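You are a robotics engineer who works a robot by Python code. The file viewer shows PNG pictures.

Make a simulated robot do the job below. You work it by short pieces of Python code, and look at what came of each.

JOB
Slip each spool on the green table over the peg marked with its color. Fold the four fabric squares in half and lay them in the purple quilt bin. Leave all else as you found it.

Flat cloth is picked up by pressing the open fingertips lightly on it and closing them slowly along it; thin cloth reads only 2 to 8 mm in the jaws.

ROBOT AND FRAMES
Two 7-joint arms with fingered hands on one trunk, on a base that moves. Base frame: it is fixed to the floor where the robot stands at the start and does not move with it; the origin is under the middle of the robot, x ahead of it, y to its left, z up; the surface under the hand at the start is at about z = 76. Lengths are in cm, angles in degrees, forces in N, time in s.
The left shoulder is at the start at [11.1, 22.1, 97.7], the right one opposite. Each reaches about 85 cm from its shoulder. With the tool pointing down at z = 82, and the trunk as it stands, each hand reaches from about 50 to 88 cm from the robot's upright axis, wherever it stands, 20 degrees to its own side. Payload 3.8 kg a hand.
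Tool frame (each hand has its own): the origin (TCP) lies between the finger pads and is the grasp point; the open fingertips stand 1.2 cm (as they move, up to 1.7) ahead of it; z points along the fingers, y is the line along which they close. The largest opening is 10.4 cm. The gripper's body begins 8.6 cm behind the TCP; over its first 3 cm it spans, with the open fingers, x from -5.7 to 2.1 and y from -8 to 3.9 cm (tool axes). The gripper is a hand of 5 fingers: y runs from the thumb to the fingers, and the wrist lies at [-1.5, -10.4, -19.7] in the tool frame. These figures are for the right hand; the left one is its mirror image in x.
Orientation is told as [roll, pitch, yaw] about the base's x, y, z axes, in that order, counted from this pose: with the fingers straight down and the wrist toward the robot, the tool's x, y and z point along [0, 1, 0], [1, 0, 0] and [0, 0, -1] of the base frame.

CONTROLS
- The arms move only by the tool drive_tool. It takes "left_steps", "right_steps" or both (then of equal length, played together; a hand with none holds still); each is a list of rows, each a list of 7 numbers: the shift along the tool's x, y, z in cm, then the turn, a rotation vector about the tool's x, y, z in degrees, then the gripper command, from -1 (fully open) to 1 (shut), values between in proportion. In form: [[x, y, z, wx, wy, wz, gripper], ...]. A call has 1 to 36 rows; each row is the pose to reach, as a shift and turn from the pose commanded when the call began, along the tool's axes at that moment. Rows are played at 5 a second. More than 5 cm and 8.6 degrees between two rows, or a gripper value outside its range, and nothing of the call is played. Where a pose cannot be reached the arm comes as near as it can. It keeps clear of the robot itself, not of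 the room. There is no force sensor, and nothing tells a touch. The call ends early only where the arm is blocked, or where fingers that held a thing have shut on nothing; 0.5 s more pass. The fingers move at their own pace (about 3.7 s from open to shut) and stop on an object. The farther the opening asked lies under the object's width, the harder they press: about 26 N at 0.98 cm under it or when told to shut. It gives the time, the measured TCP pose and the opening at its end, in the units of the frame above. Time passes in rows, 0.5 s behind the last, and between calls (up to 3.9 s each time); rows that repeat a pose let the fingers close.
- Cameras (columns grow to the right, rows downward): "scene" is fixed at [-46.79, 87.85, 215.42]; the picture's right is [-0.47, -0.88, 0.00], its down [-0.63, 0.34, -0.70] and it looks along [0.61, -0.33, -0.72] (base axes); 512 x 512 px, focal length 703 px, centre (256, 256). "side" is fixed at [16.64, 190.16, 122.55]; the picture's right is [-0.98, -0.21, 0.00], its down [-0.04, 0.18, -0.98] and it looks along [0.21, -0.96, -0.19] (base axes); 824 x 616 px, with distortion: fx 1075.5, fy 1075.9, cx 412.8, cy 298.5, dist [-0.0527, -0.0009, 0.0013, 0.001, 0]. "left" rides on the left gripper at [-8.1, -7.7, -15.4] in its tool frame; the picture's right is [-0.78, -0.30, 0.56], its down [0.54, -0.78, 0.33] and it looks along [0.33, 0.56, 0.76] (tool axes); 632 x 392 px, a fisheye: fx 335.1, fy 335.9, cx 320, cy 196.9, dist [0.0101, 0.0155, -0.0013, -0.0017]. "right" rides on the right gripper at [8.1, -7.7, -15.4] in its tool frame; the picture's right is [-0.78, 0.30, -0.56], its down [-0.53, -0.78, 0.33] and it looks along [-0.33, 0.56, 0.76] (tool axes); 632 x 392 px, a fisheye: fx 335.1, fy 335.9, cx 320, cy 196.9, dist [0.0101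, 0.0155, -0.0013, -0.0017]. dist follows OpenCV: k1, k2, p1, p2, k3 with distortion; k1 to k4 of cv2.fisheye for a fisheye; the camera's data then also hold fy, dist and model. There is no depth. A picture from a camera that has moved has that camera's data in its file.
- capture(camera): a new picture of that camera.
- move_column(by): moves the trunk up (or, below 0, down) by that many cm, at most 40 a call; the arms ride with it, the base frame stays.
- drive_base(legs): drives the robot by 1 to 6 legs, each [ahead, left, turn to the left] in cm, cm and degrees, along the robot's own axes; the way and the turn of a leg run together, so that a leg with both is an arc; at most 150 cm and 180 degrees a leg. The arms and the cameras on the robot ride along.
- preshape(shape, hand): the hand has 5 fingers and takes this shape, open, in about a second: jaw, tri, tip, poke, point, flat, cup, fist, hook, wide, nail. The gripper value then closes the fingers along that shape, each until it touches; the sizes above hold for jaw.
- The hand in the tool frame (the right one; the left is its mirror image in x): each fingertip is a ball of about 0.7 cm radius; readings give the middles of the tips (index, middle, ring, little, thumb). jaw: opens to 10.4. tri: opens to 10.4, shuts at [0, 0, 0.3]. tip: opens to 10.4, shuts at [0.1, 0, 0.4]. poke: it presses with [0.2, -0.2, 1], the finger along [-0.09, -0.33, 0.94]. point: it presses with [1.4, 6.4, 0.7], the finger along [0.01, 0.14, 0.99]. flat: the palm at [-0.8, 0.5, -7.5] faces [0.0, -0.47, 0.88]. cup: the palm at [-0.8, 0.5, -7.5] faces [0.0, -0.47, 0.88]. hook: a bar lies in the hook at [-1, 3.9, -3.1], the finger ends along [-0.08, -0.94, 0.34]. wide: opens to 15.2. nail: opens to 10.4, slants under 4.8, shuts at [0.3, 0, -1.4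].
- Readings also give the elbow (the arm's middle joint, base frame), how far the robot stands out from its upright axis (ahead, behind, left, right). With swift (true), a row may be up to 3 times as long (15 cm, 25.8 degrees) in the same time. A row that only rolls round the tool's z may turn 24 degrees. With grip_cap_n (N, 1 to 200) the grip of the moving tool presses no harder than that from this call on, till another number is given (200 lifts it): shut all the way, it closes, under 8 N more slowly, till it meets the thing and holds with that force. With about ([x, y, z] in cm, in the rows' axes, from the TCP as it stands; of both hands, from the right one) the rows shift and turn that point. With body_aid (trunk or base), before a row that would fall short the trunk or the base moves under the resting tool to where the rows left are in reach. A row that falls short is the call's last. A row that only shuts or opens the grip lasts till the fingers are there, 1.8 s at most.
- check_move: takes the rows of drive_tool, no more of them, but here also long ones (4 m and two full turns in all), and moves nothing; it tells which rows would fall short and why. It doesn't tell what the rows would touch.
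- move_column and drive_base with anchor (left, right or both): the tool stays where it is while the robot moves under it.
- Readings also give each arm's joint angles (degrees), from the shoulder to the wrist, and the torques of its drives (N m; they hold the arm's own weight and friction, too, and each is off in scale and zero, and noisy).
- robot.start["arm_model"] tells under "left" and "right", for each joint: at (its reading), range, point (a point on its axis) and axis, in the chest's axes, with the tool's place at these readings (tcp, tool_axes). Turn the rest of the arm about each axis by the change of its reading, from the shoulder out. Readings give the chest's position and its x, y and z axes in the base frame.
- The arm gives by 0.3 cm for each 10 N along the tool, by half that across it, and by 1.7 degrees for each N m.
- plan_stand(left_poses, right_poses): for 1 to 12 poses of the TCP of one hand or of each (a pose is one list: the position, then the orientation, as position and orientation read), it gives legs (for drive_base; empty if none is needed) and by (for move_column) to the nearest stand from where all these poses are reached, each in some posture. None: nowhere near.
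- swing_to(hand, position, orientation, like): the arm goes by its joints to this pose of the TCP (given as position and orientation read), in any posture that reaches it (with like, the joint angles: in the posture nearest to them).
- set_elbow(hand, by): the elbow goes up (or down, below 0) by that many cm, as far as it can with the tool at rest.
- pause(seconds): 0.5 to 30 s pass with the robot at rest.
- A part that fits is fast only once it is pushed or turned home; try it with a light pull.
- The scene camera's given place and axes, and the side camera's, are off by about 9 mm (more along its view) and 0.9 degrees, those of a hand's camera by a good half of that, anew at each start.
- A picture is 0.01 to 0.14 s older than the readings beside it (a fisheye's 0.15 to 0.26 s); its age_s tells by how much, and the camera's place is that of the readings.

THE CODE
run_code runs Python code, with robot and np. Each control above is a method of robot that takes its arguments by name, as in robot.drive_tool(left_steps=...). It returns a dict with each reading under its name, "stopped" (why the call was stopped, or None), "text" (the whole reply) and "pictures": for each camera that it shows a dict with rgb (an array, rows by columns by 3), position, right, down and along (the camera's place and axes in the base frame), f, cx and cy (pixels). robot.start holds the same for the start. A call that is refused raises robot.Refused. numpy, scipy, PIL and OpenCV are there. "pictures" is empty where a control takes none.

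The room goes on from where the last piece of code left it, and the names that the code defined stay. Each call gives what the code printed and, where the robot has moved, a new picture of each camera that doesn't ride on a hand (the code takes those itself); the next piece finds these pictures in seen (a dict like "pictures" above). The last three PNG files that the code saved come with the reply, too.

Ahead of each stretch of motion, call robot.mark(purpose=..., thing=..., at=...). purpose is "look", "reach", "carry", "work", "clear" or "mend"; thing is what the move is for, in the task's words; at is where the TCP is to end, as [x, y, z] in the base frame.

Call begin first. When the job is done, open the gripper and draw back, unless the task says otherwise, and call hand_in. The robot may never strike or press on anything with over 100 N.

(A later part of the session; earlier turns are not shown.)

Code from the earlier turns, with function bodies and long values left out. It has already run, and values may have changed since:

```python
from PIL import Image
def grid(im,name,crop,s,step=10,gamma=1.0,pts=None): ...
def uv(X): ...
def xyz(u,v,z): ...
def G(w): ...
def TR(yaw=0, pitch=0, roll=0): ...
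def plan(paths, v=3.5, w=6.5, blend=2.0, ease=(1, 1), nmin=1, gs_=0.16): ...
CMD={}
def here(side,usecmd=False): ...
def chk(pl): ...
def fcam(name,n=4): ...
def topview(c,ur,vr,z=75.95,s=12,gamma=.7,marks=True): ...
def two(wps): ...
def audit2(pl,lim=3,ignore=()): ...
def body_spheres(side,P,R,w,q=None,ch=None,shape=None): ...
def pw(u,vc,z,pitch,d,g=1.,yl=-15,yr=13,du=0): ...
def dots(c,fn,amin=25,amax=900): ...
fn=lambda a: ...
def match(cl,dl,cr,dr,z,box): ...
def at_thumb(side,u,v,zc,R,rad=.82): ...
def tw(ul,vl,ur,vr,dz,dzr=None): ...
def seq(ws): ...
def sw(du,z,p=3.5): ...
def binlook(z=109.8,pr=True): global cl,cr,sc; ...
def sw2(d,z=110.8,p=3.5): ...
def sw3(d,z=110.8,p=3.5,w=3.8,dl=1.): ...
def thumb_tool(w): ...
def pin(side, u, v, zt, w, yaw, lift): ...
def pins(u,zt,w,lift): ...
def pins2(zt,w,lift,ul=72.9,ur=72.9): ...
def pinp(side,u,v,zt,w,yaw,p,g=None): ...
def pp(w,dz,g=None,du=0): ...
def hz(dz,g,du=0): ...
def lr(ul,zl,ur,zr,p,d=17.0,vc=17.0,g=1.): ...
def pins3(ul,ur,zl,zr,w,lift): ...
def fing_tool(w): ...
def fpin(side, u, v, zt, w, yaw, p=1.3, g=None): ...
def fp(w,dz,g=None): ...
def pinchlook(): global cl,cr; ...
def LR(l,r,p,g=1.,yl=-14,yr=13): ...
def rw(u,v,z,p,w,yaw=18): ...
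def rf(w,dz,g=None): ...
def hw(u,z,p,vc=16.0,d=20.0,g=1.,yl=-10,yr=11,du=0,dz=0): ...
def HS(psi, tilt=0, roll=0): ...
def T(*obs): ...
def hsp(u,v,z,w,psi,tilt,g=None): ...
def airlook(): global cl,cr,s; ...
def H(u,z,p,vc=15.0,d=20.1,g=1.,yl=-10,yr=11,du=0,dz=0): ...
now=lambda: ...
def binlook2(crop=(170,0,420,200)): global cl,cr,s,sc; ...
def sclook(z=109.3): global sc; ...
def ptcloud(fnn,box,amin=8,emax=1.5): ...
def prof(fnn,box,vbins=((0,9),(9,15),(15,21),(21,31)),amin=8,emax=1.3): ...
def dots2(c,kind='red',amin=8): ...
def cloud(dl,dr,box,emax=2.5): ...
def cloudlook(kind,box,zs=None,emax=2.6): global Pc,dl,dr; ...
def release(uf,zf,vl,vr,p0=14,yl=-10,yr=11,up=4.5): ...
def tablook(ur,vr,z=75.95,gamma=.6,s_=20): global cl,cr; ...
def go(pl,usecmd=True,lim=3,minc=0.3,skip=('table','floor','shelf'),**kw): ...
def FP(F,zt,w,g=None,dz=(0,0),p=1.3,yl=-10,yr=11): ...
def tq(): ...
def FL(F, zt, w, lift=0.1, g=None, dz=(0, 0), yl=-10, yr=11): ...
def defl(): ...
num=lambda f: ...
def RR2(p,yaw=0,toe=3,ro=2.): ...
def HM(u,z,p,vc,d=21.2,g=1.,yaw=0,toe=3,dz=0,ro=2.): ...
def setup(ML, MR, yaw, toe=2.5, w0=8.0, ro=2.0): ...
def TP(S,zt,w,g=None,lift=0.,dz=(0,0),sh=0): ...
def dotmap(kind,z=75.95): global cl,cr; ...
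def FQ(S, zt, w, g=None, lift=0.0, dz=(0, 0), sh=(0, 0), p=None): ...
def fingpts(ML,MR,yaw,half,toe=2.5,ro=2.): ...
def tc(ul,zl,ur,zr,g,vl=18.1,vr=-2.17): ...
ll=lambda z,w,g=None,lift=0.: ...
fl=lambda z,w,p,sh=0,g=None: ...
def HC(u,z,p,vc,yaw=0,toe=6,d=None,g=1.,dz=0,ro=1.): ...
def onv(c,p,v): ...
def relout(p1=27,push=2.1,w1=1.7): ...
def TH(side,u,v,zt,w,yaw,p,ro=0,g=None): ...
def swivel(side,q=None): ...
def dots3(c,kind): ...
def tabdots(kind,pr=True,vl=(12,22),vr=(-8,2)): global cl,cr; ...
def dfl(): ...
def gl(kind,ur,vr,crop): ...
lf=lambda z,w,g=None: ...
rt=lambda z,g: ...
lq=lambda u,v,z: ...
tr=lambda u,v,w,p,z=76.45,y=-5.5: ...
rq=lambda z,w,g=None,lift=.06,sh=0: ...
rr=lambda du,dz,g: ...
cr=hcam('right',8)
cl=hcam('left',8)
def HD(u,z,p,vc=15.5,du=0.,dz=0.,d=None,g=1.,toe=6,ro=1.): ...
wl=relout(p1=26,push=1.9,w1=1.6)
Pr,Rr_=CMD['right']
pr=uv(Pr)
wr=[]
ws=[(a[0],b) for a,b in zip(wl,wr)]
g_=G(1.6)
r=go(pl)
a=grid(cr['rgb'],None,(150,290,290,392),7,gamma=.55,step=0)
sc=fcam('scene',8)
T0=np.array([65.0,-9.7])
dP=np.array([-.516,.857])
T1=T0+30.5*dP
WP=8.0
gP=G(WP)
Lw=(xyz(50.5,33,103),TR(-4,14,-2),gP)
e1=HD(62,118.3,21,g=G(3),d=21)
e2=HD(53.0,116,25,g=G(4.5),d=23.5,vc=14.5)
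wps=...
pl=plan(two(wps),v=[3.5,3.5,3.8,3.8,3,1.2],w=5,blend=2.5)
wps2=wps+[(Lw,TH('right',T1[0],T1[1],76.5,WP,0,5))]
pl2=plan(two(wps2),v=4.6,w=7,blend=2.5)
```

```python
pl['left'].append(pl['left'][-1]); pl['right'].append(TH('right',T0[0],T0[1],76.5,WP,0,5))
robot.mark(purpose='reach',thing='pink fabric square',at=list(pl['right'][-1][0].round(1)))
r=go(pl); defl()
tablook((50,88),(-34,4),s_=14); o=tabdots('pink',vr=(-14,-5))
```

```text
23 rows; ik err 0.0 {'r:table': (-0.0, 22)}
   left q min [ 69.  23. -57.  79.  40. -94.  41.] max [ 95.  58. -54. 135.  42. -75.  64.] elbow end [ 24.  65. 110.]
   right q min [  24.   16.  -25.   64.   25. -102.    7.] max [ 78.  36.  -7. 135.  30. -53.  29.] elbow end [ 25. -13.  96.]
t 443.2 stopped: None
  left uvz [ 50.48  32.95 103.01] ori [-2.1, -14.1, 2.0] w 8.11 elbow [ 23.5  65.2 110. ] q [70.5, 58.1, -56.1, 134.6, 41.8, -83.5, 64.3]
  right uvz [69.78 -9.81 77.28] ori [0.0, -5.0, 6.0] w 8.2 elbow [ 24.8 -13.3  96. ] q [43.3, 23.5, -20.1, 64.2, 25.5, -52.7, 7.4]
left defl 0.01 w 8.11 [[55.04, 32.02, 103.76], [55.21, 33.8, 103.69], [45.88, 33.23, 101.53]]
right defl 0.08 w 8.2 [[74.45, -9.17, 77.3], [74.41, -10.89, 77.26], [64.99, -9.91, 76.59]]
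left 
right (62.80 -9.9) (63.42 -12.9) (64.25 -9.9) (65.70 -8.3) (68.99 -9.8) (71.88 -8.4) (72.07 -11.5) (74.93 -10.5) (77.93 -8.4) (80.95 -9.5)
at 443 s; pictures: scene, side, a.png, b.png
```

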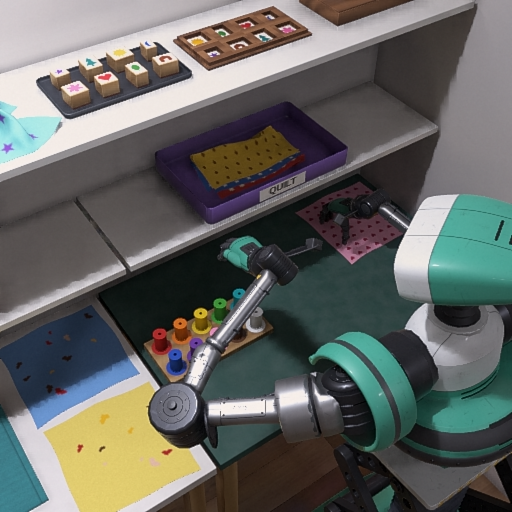

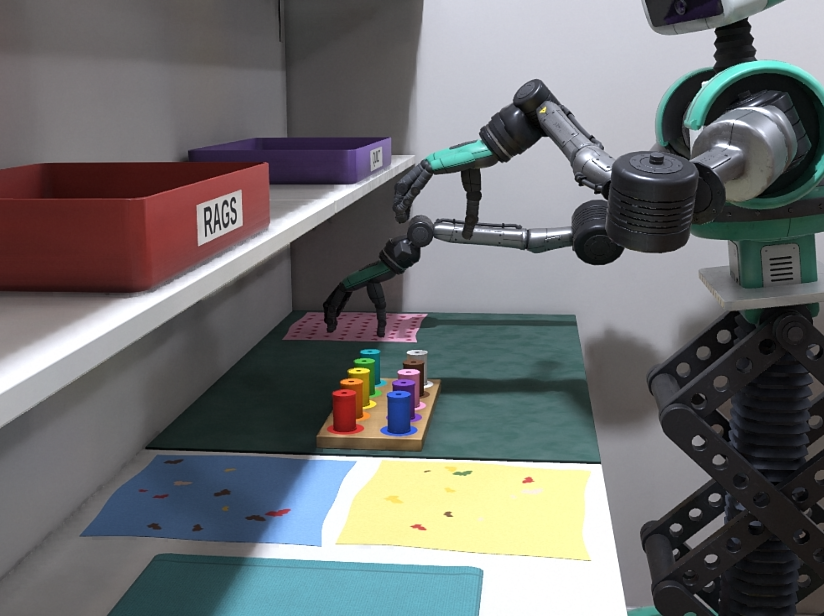

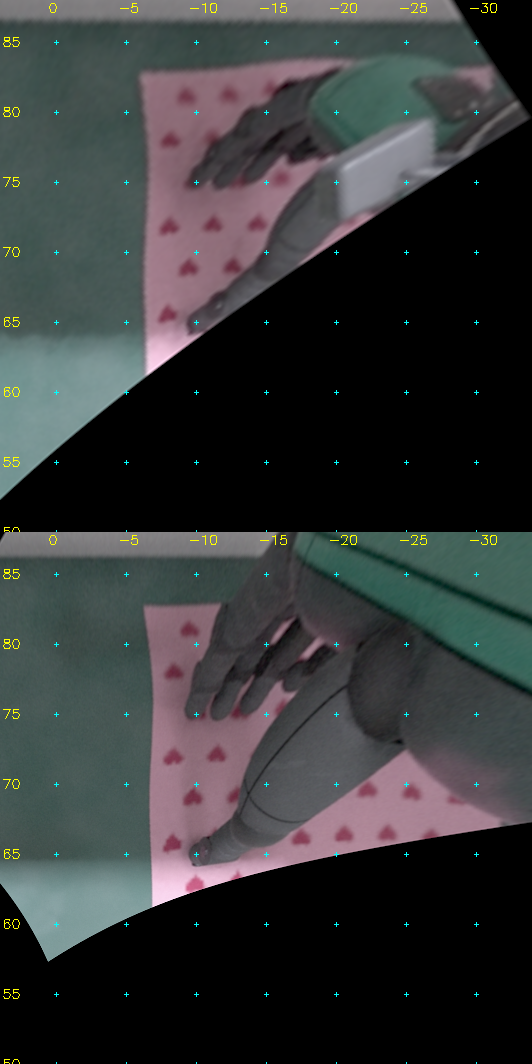

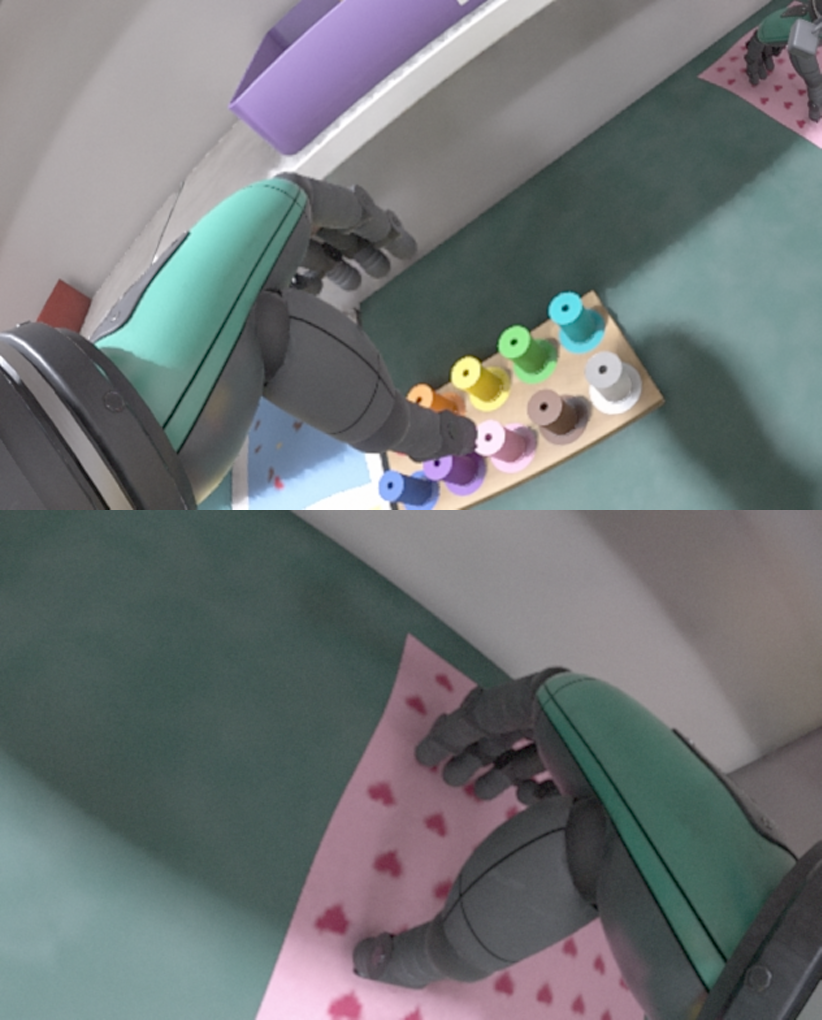

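```python
robot.mark(purpose='work',thing='pink fabric square',at=list(TH('right',T1[0],T1[1],76.4,WP,0,5)[0].round(1)))
ds=[0,.6,1.8,3.3,4.9,6.5,8.1,9.7,11.3,12.3]
pl={'right':[TH('right',*(T0+d_*dP),76.4,WP,0,5) for d_ in ds]}
pl['left']=[here('left',True)]*len(ds)
r=go(pl); defl()
tablook((44,84),(-28,12),s_=14); o=tabdots('pink',vr=(-4,6))
```

```text
10 rows; ik err 0.0 {'r:table': (-0.1, 9)}
   right q min [ 31.  20. -24.  64.  11. -62.   8.] max [ 43.  23. -20.  87.  25. -52.  24.] elbow end [ 20. -11.  92.]
   left q min [ 71.  58. -56. 134.  42. -84.  64.] max [ 71.  58. -56. 134.  42. -84.  64.] elbow end [ 23.  65. 110.]
t 445.7 stopped: None
  right uvz [63.58  0.6  77.29] ori [-0.1, -5.0, 6.2] w 8.15 elbow [ 20.4 -11.2  92. ] q [31.3, 19.6, -23.4, 86.6, 11.6, -62.4, 22.7]
  left uvz [ 50.49  32.92 103.01] ori [-2.1, -14.1, 2.0] w 8.11 elbow [ 23.5  65.2 110. ] q [70.5, 58.1, -56.1, 134.6, 41.8, -83.5, 64.3]
left defl 0.01 w 8.11 [[55.05, 31.99, 103.76], [55.21, 33.77, 103.69], [45.89, 33.2, 101.53]]
right defl 0.19 w 8.15 [[68.25, 1.25, 77.31], [68.21, -0.47, 77.28], [58.8, 0.57, 76.52]]
left 
right (56.93 0.2) (57.38 -2.8) (59.87 1.7) (63.17 0.1) (66.11 1.4) (66.18 -1.7)
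at 446 s; pictures: scene, side, a.png, b.png
```

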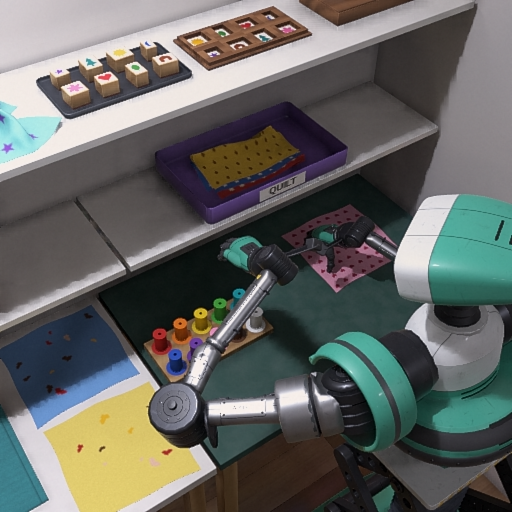

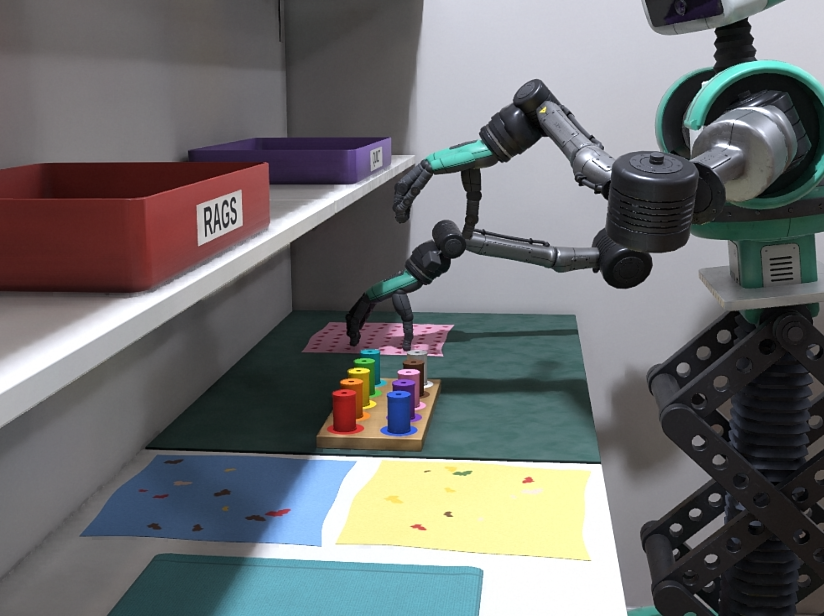

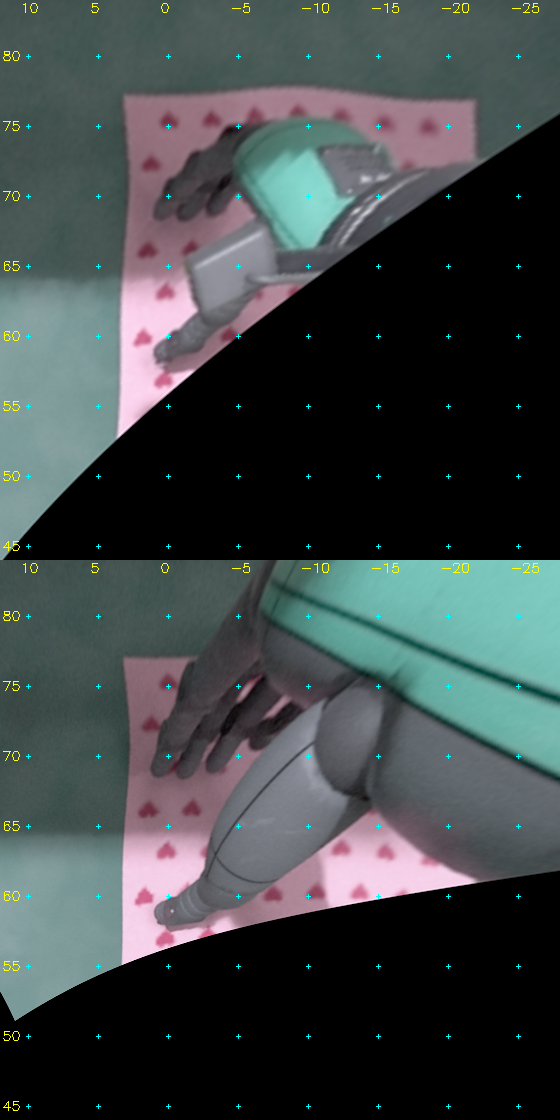

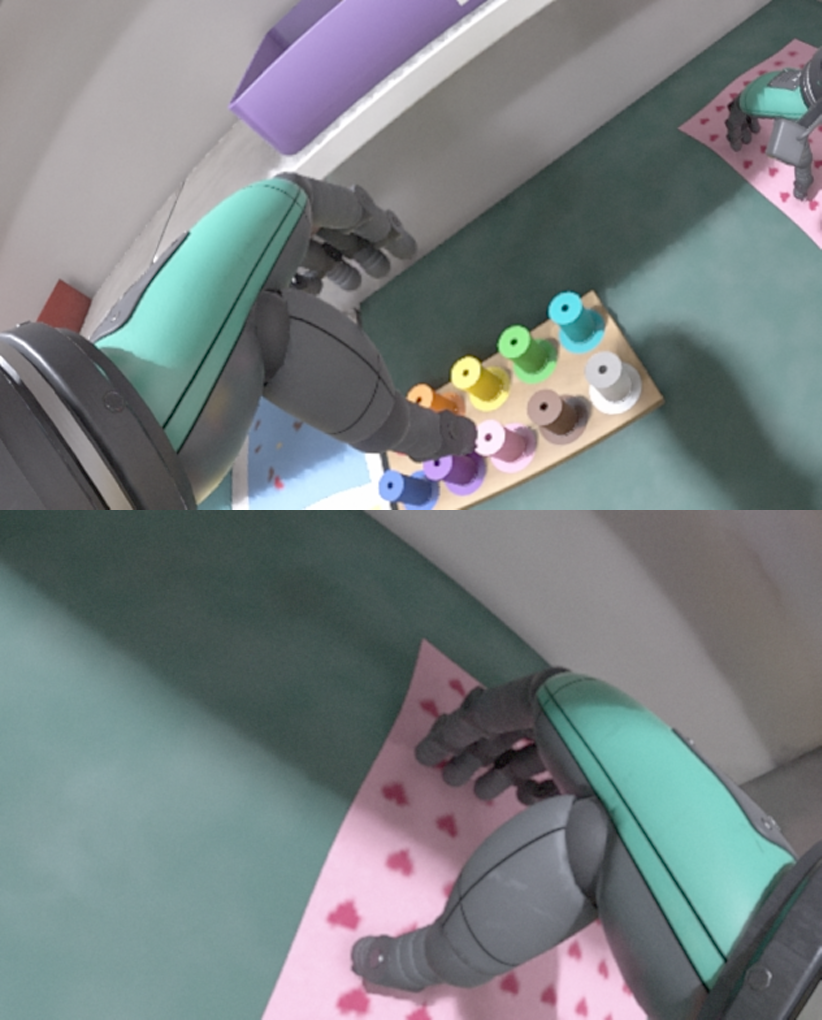

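```python
ds=[13.2,14.7,16.3,17.9,19.5,21.1,22.7,24.3,25.9,27.5,28.9,29.8]
pl={'right':[TH('right',*(T0+d_*dP),76.41+.04*(d_-12)/18,WP,0,5) for d_ in ds]}
pl['left']=[here('left',True)]*len(ds)
r=go(pl); defl()
tablook((38,74),(-12,26),s_=15); o=tabdots('pink',vl=(-10,22),vr=(-10,22))
sc=fcam('scene',8); Image.fromarray(topview(sc,(38,74),(-12,26),z=75.9,s=20,gamma=.8)).save('c.png')
```

```text
12 rows; ik err 0.0 {'r:table': (-0.1, 7)}
   right q min [ 22.   8. -36.  88.  -9. -74.  24.] max [ 30.  19. -24. 100.  10. -63.  38.] elbow end [16. -5. 89.]
   left q min [ 70.  58. -56. 134.  42. -84.  64.] max [ 70.  58. -56. 134.  42. -84.  64.] elbow end [ 23.  65. 110.]
t 448.4 stopped: None
  right uvz [54.49 15.65 77.35] ori [-0.1, -5.1, 6.2] w 7.92 elbow [17.5 -6.5 89.4] q [24.8, 11.6, -39.0, 100.5, -6.7, -74.4, 41.2]
  left uvz [ 50.49  32.92 103.01] ori [-2.1, -14.1, 2.0] w 8.11 elbow [ 23.5  65.2 110. ] q [70.5, 58.1, -56.1, 134.6, 41.8, -83.5, 64.3]
left defl 0.01 w 8.11 [[55.05, 31.99, 103.76], [55.21, 33.77, 103.69], [45.89, 33.2, 101.53]]
right defl 0.2 w 7.92 [[59.17, 16.31, 77.37], [59.13, 14.58, 77.34], [49.83, 15.68, 76.59]]
left (44.42 16.9) (48.03 12.0) (57.06 0.3) (57.16 16.1) (57.40 3.3) (59.65 -4.2) (59.83 -1.4) (60.36 1.7) (62.44 -5.8) (62.69 -2.7) (63.25 0.3) (63.62 6.5) (63.63 3.4) (65.66 -4.1) (65.98 -1.0) (66.42 14.4) (66.45 11.4) (66.56 2.1) (66.67 8.3) (66.83 5.1)
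right (47.78 15.3) (48.20 12.4) (48.98 15.1) (50.73 16.8) (50.82 7.6) (50.85 1.4) (50.87 4.4) (52.99 -3.7) (53.65 -0.6) (53.98 15.1) (53.99 2.6) (56.98 16.4) (57.09 13.2) (58.77 16.0) (64.47 12.7) (65.04 7.4) (66.12 14.5)
at 448 s; pictures: scene, side, a.png, b.png, c.png
```

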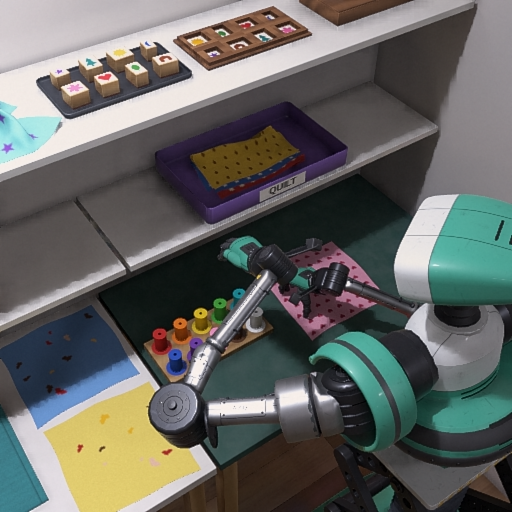

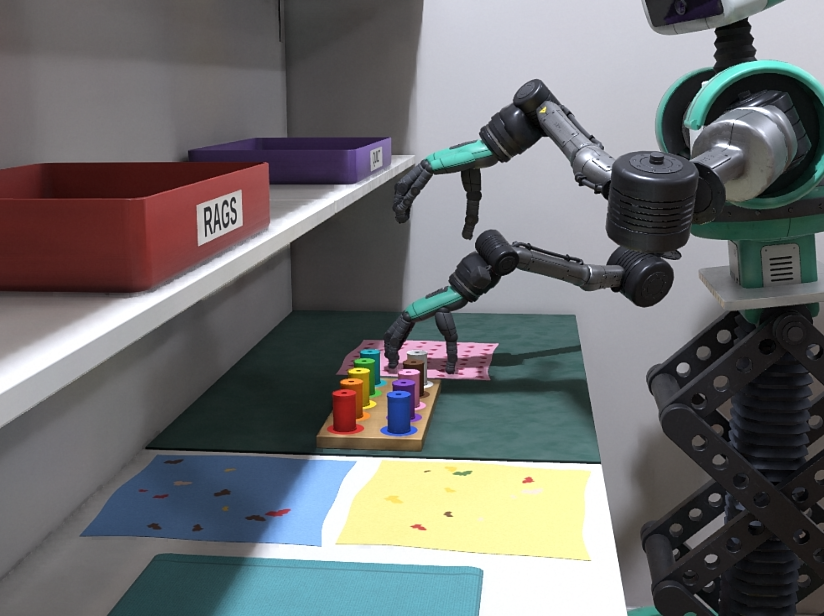

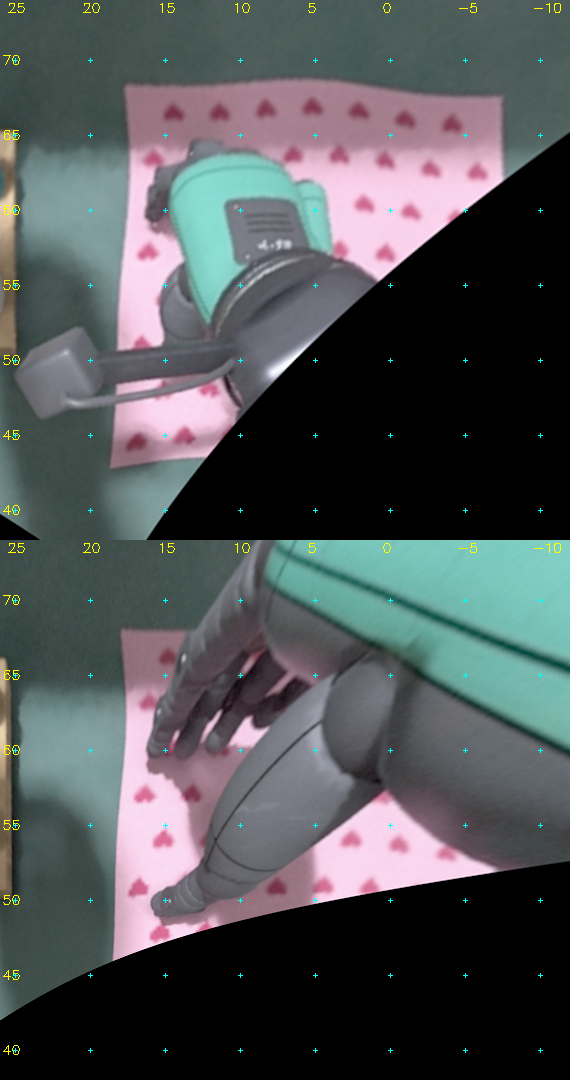

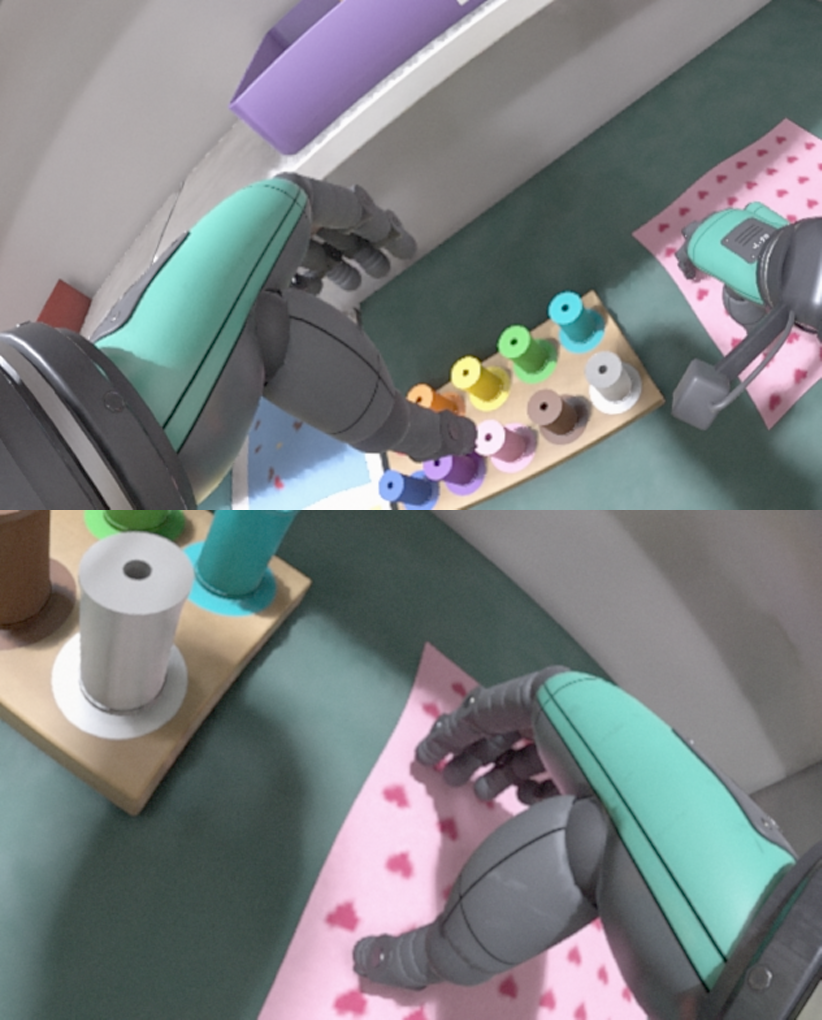

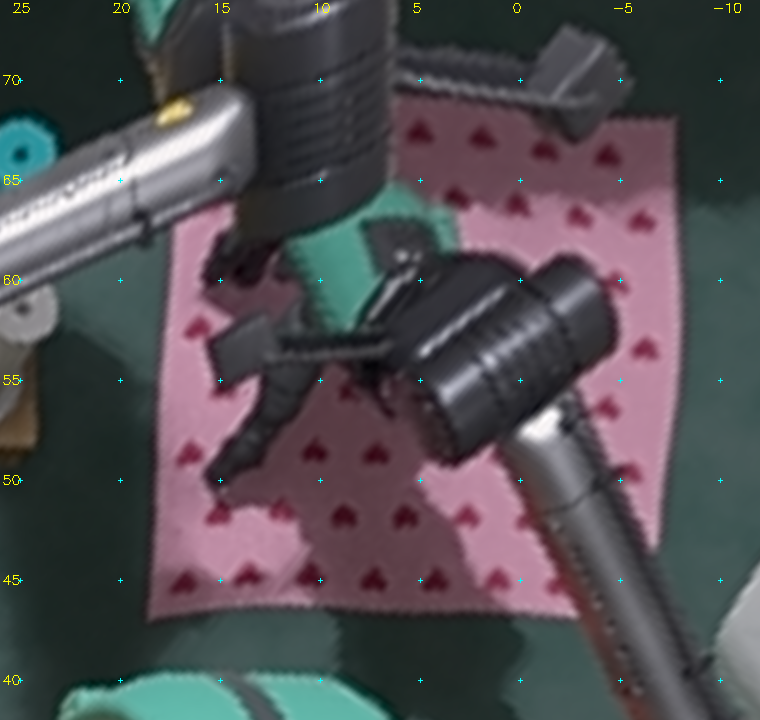

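```python
ML=np.array([55.5,15.65]); MR=np.array([54.8,-5.4]); S5=fingpts(ML,MR,-1.9,(5.9,5.9))
hov=FQ(S5,78.0,8,lift=.06); hv2=FQ(S5,81,8,lift=.4)
n0=now()
wps=[n0,(n0[0],TH('right',49.7,15.5,78.6,WP,0,5)),((xyz(51.5,29,98),TR(-4,10,-2),gP),TH('right',50.3,7,80.5,WP,0,4,1)),((xyz(54.5,19.5,89),TR(-4.4,6,-2),gP),TH('right',51,-4,80.8,WP,.5,3,2)),hv2,hov]
pl=plan(two(wps),v=[1.6,3.4,3.6,3.0,1.6],w=5,blend=2.0)
robot.mark(purpose='reach',thing='pink fabric square',at=list(xyz(56,5.1,76.8).round(1)))
r=go(pl); defl()
if r: o=gl('pink',(40,72),(-12,23),(320,300,520,400))
```

```text
14 rows; ik err 0.0 {'l:table': (1.5, 13), 'r:table': (0.7, 0), 'arms': (1.7, 13)}
   left q min [ 62.  17. -78.  87.  22. -85.  64.] max [ 70.  58. -56. 135.  42. -71.  70.] elbow end [ 31.  48. 100.]
   right q min [ 19.  11. -39. 101.  -7. -77.  22.] max [ 25.  34. -15. 110.  25. -67.  41.] elbow end [ 14. -18.  93.]
t 451.8 stopped: None
  left uvz [56.65 15.49 78.31] ori [-2.0, -0.8, 1.5] w 8.12 elbow [ 30.7  47.5 100.2] q [61.6, 17.3, -77.4, 86.7, 22.3, -70.7, 68.9]
  right uvz [56.01 -5.5  78.28] ori [2.0, -0.9, 6.6] w 7.99 elbow [ 14.3 -17.9  92.7] q [19.0, 33.7, -16.7, 103.2, 24.5, -67.0, 22.3]
left defl -0.05 w 8.12 [[61.25, 14.51, 77.98], [61.47, 16.13, 77.95], [51.84, 15.83, 77.93]]
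right defl -0.08 w 7.99 [[60.67, -4.8, 77.99], [60.64, -6.52, 77.9], [51.24, -5.41, 77.91]]
left (48.00 14.9) (48.01 12.0) (50.86 16.5) (51.07 13.5) (51.21 15.6) (51.95 15.9) (52.29 15.9) (52.35 17.0) (53.39 17.0) (54.11 14.8) (57.10 13.0) (57.11 16.0) (59.74 16.6) (60.20 14.2) (63.25 12.7) (66.30 14.4) (67.80 16.3)
right (45.10 1.3) (47.49 -3.3) (47.62 1.3) (49.99 -5.3) (50.45 -2.2) (50.88 1.0) (53.18 -4.2) (53.73 -1.0) (56.07 -6.1) (56.47 -3.0) (57.00 0.2) (59.32 -4.6) (59.77 -1.5) (60.27 1.6) (62.60 -2.8) (63.17 0.2) (63.85 -5.6) (65.52 -4.2) (65.85 -1.1) (66.07 -7.5) (66.42 2.0)
at 452 s; pictures: scene, side, a.png, b.png, c.png
```

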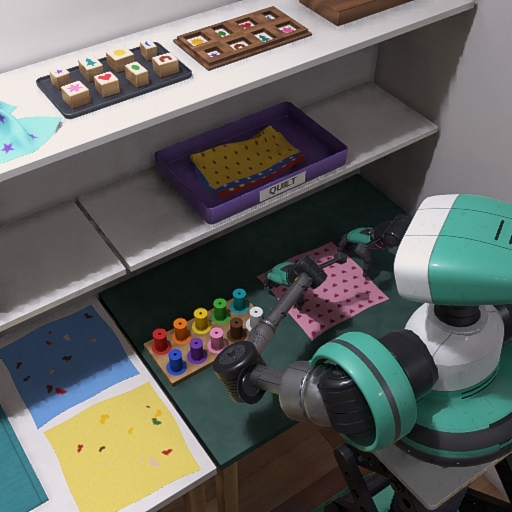

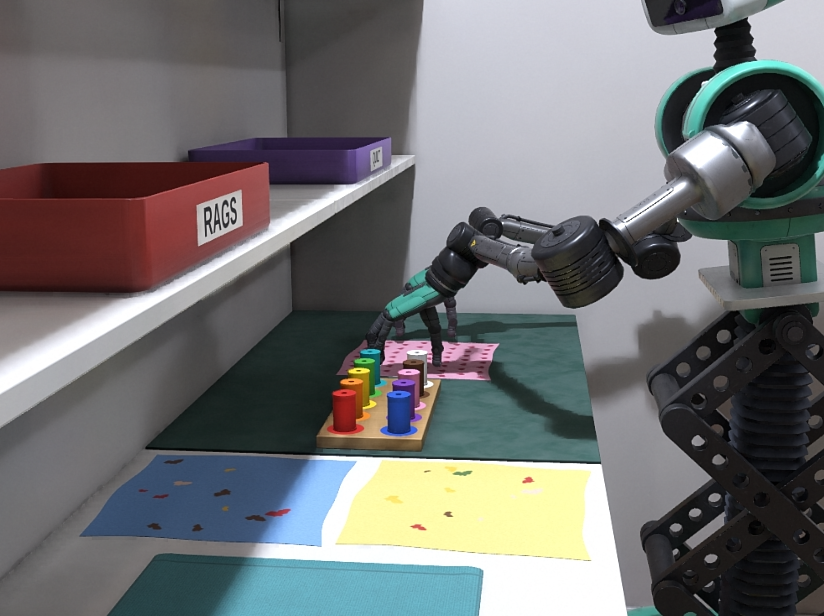

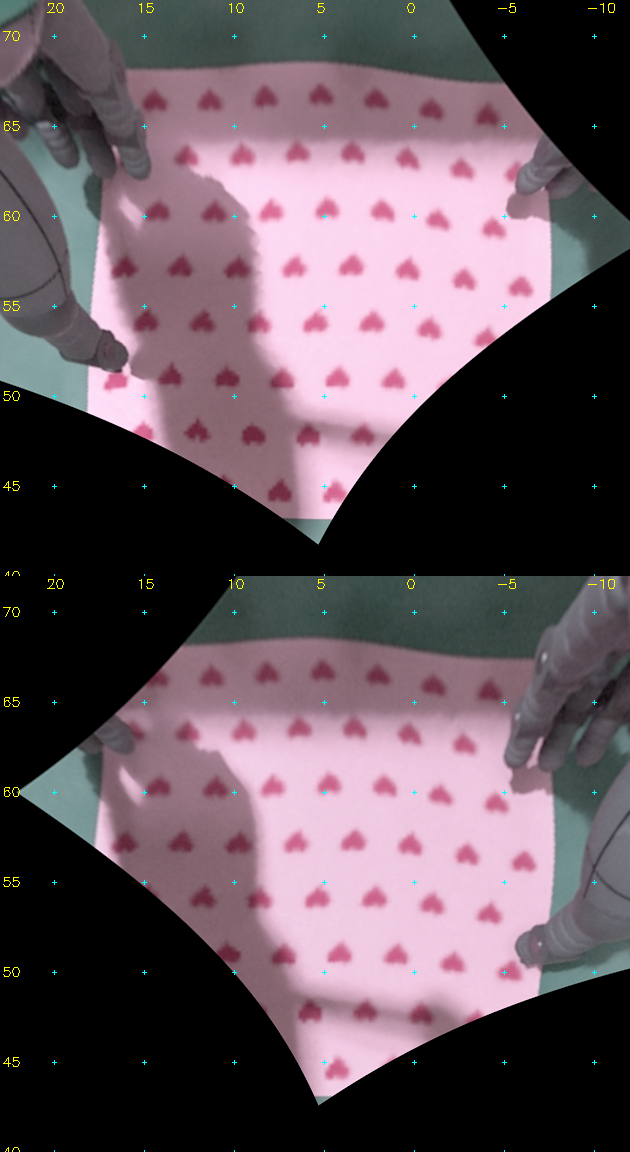

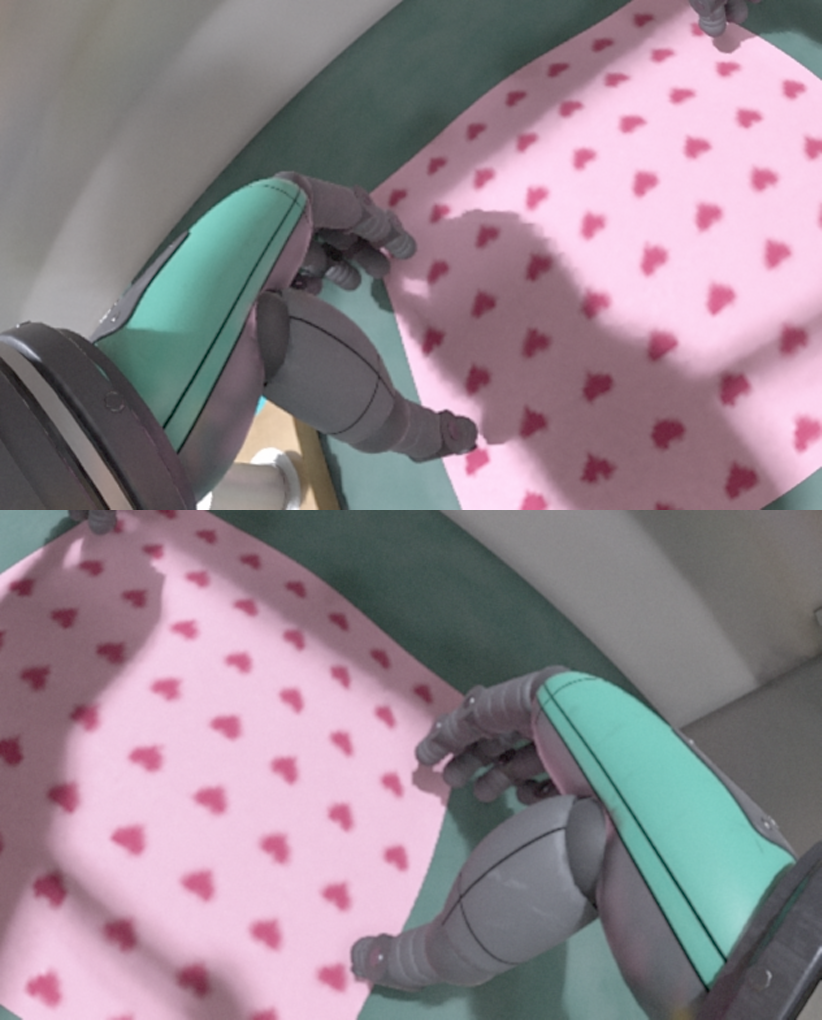

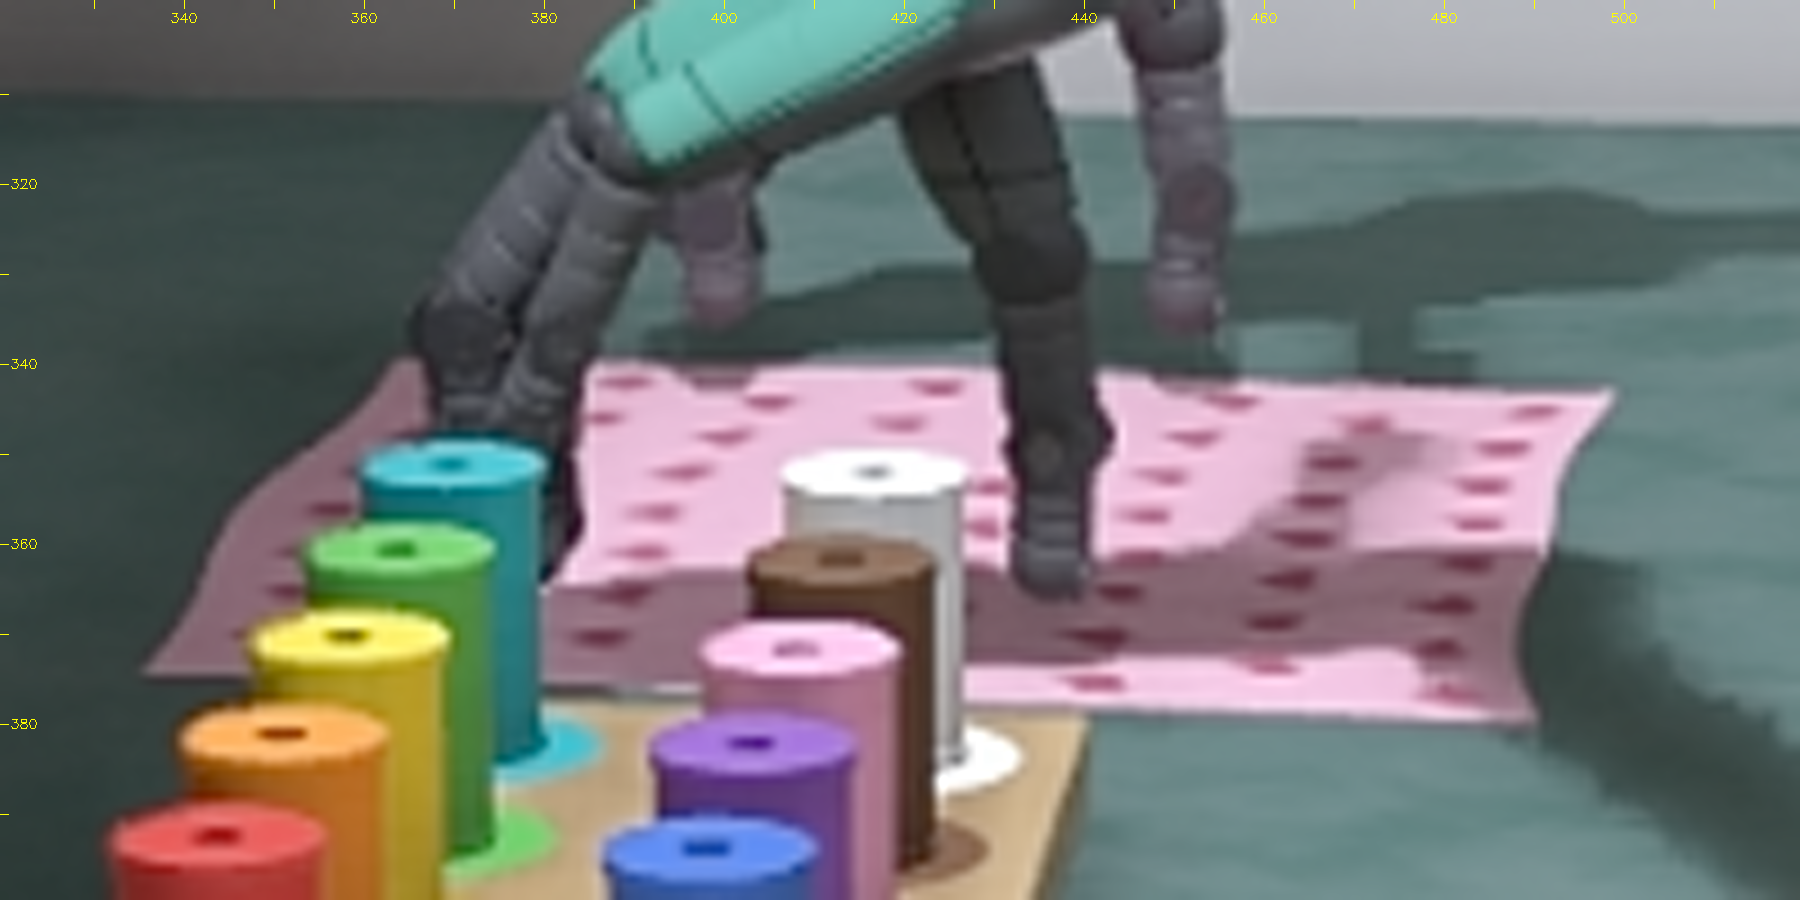

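```python
ML=np.array([55.55,15.7]); MR=np.array([54.7,-5.3]); S5=fingpts(ML,MR,-1.9,(5.9,5.9))
ws=[FQ(S5,77.1,8,lift=.06),FQ(S5,76.46,8,lift=.06),FQ(S5,76.46,8,lift=.06)]+[FQ(S5,76.46,w,lift=.06) for w in (7.6,7.2,6.8,6.4,6.0)]
r=go(seq(ws)); defl()
o=gl('pink',(40,72),(-12,23),(320,300,520,400))
```

```text
8 rows; ik err 0.0 {'l:table': (-0.1, 1), 'r:table': (-0.1, 1), 'arms': (1.6, 7)}
   left q min [ 61.  16. -78.  82.  21. -70.  69.] max [ 61.  17. -78.  86.  22. -68.  69.] elbow end [ 31.  47. 100.]
   right q min [ 18.  32. -18. 100.  23. -66.  22.] max [ 20.  33. -17. 103.  24. -64.  22.] elbow end [ 15. -17.  92.]
t 453.8 stopped: None
  left uvz [57.67 15.54 76.92] ori [-2.0, -0.7, 1.4] w 6.01 elbow [30.8 46.8 99.9] q [61.1, 15.8, -77.3, 82.4, 22.1, -67.9, 67.8]
  right uvz [56.92 -5.35 76.95] ori [2.0, -0.8, 6.6] w 6.16 elbow [ 15.  -17.3  92.5] q [20.4, 32.3, -17.9, 99.5, 23.9, -65.1, 21.5]
left defl 0.1 w 6.01 [[61.27, 14.62, 76.61], [61.5, 16.29, 76.52], [53.72, 15.92, 76.59]]
right defl 0.13 w 6.16 [[60.62, -4.62, 76.64], [60.64, -6.45, 76.57], [53.04, -5.4, 76.63]]
left (49.58 14.9) (52.32 16.6) (52.69 15.8) (52.75 13.4) (53.12 16.7) (53.75 16.4) (55.41 14.9) (57.61 12.8) (57.76 16.0) (60.48 14.1) (63.38 12.6) (64.08 14.8) (66.40 14.4) (67.39 15.8)
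right (46.56 1.2) (48.66 1.4) (49.06 -3.5) (49.20 -0.5) (52.08 -2.1) (52.47 0.9) (54.74 -4.4) (56.89 -3.0) (57.30 -6.2) (57.40 0.1) (60.02 -1.5) (60.51 1.6) (62.75 -2.8) (62.76 -4.9) (63.33 0.2) (65.13 -6.7) (65.63 -4.2) (65.95 -1.1) (66.54 2.0)
at 454 s; pictures: scene, side, a.png, b.png, c.png
```

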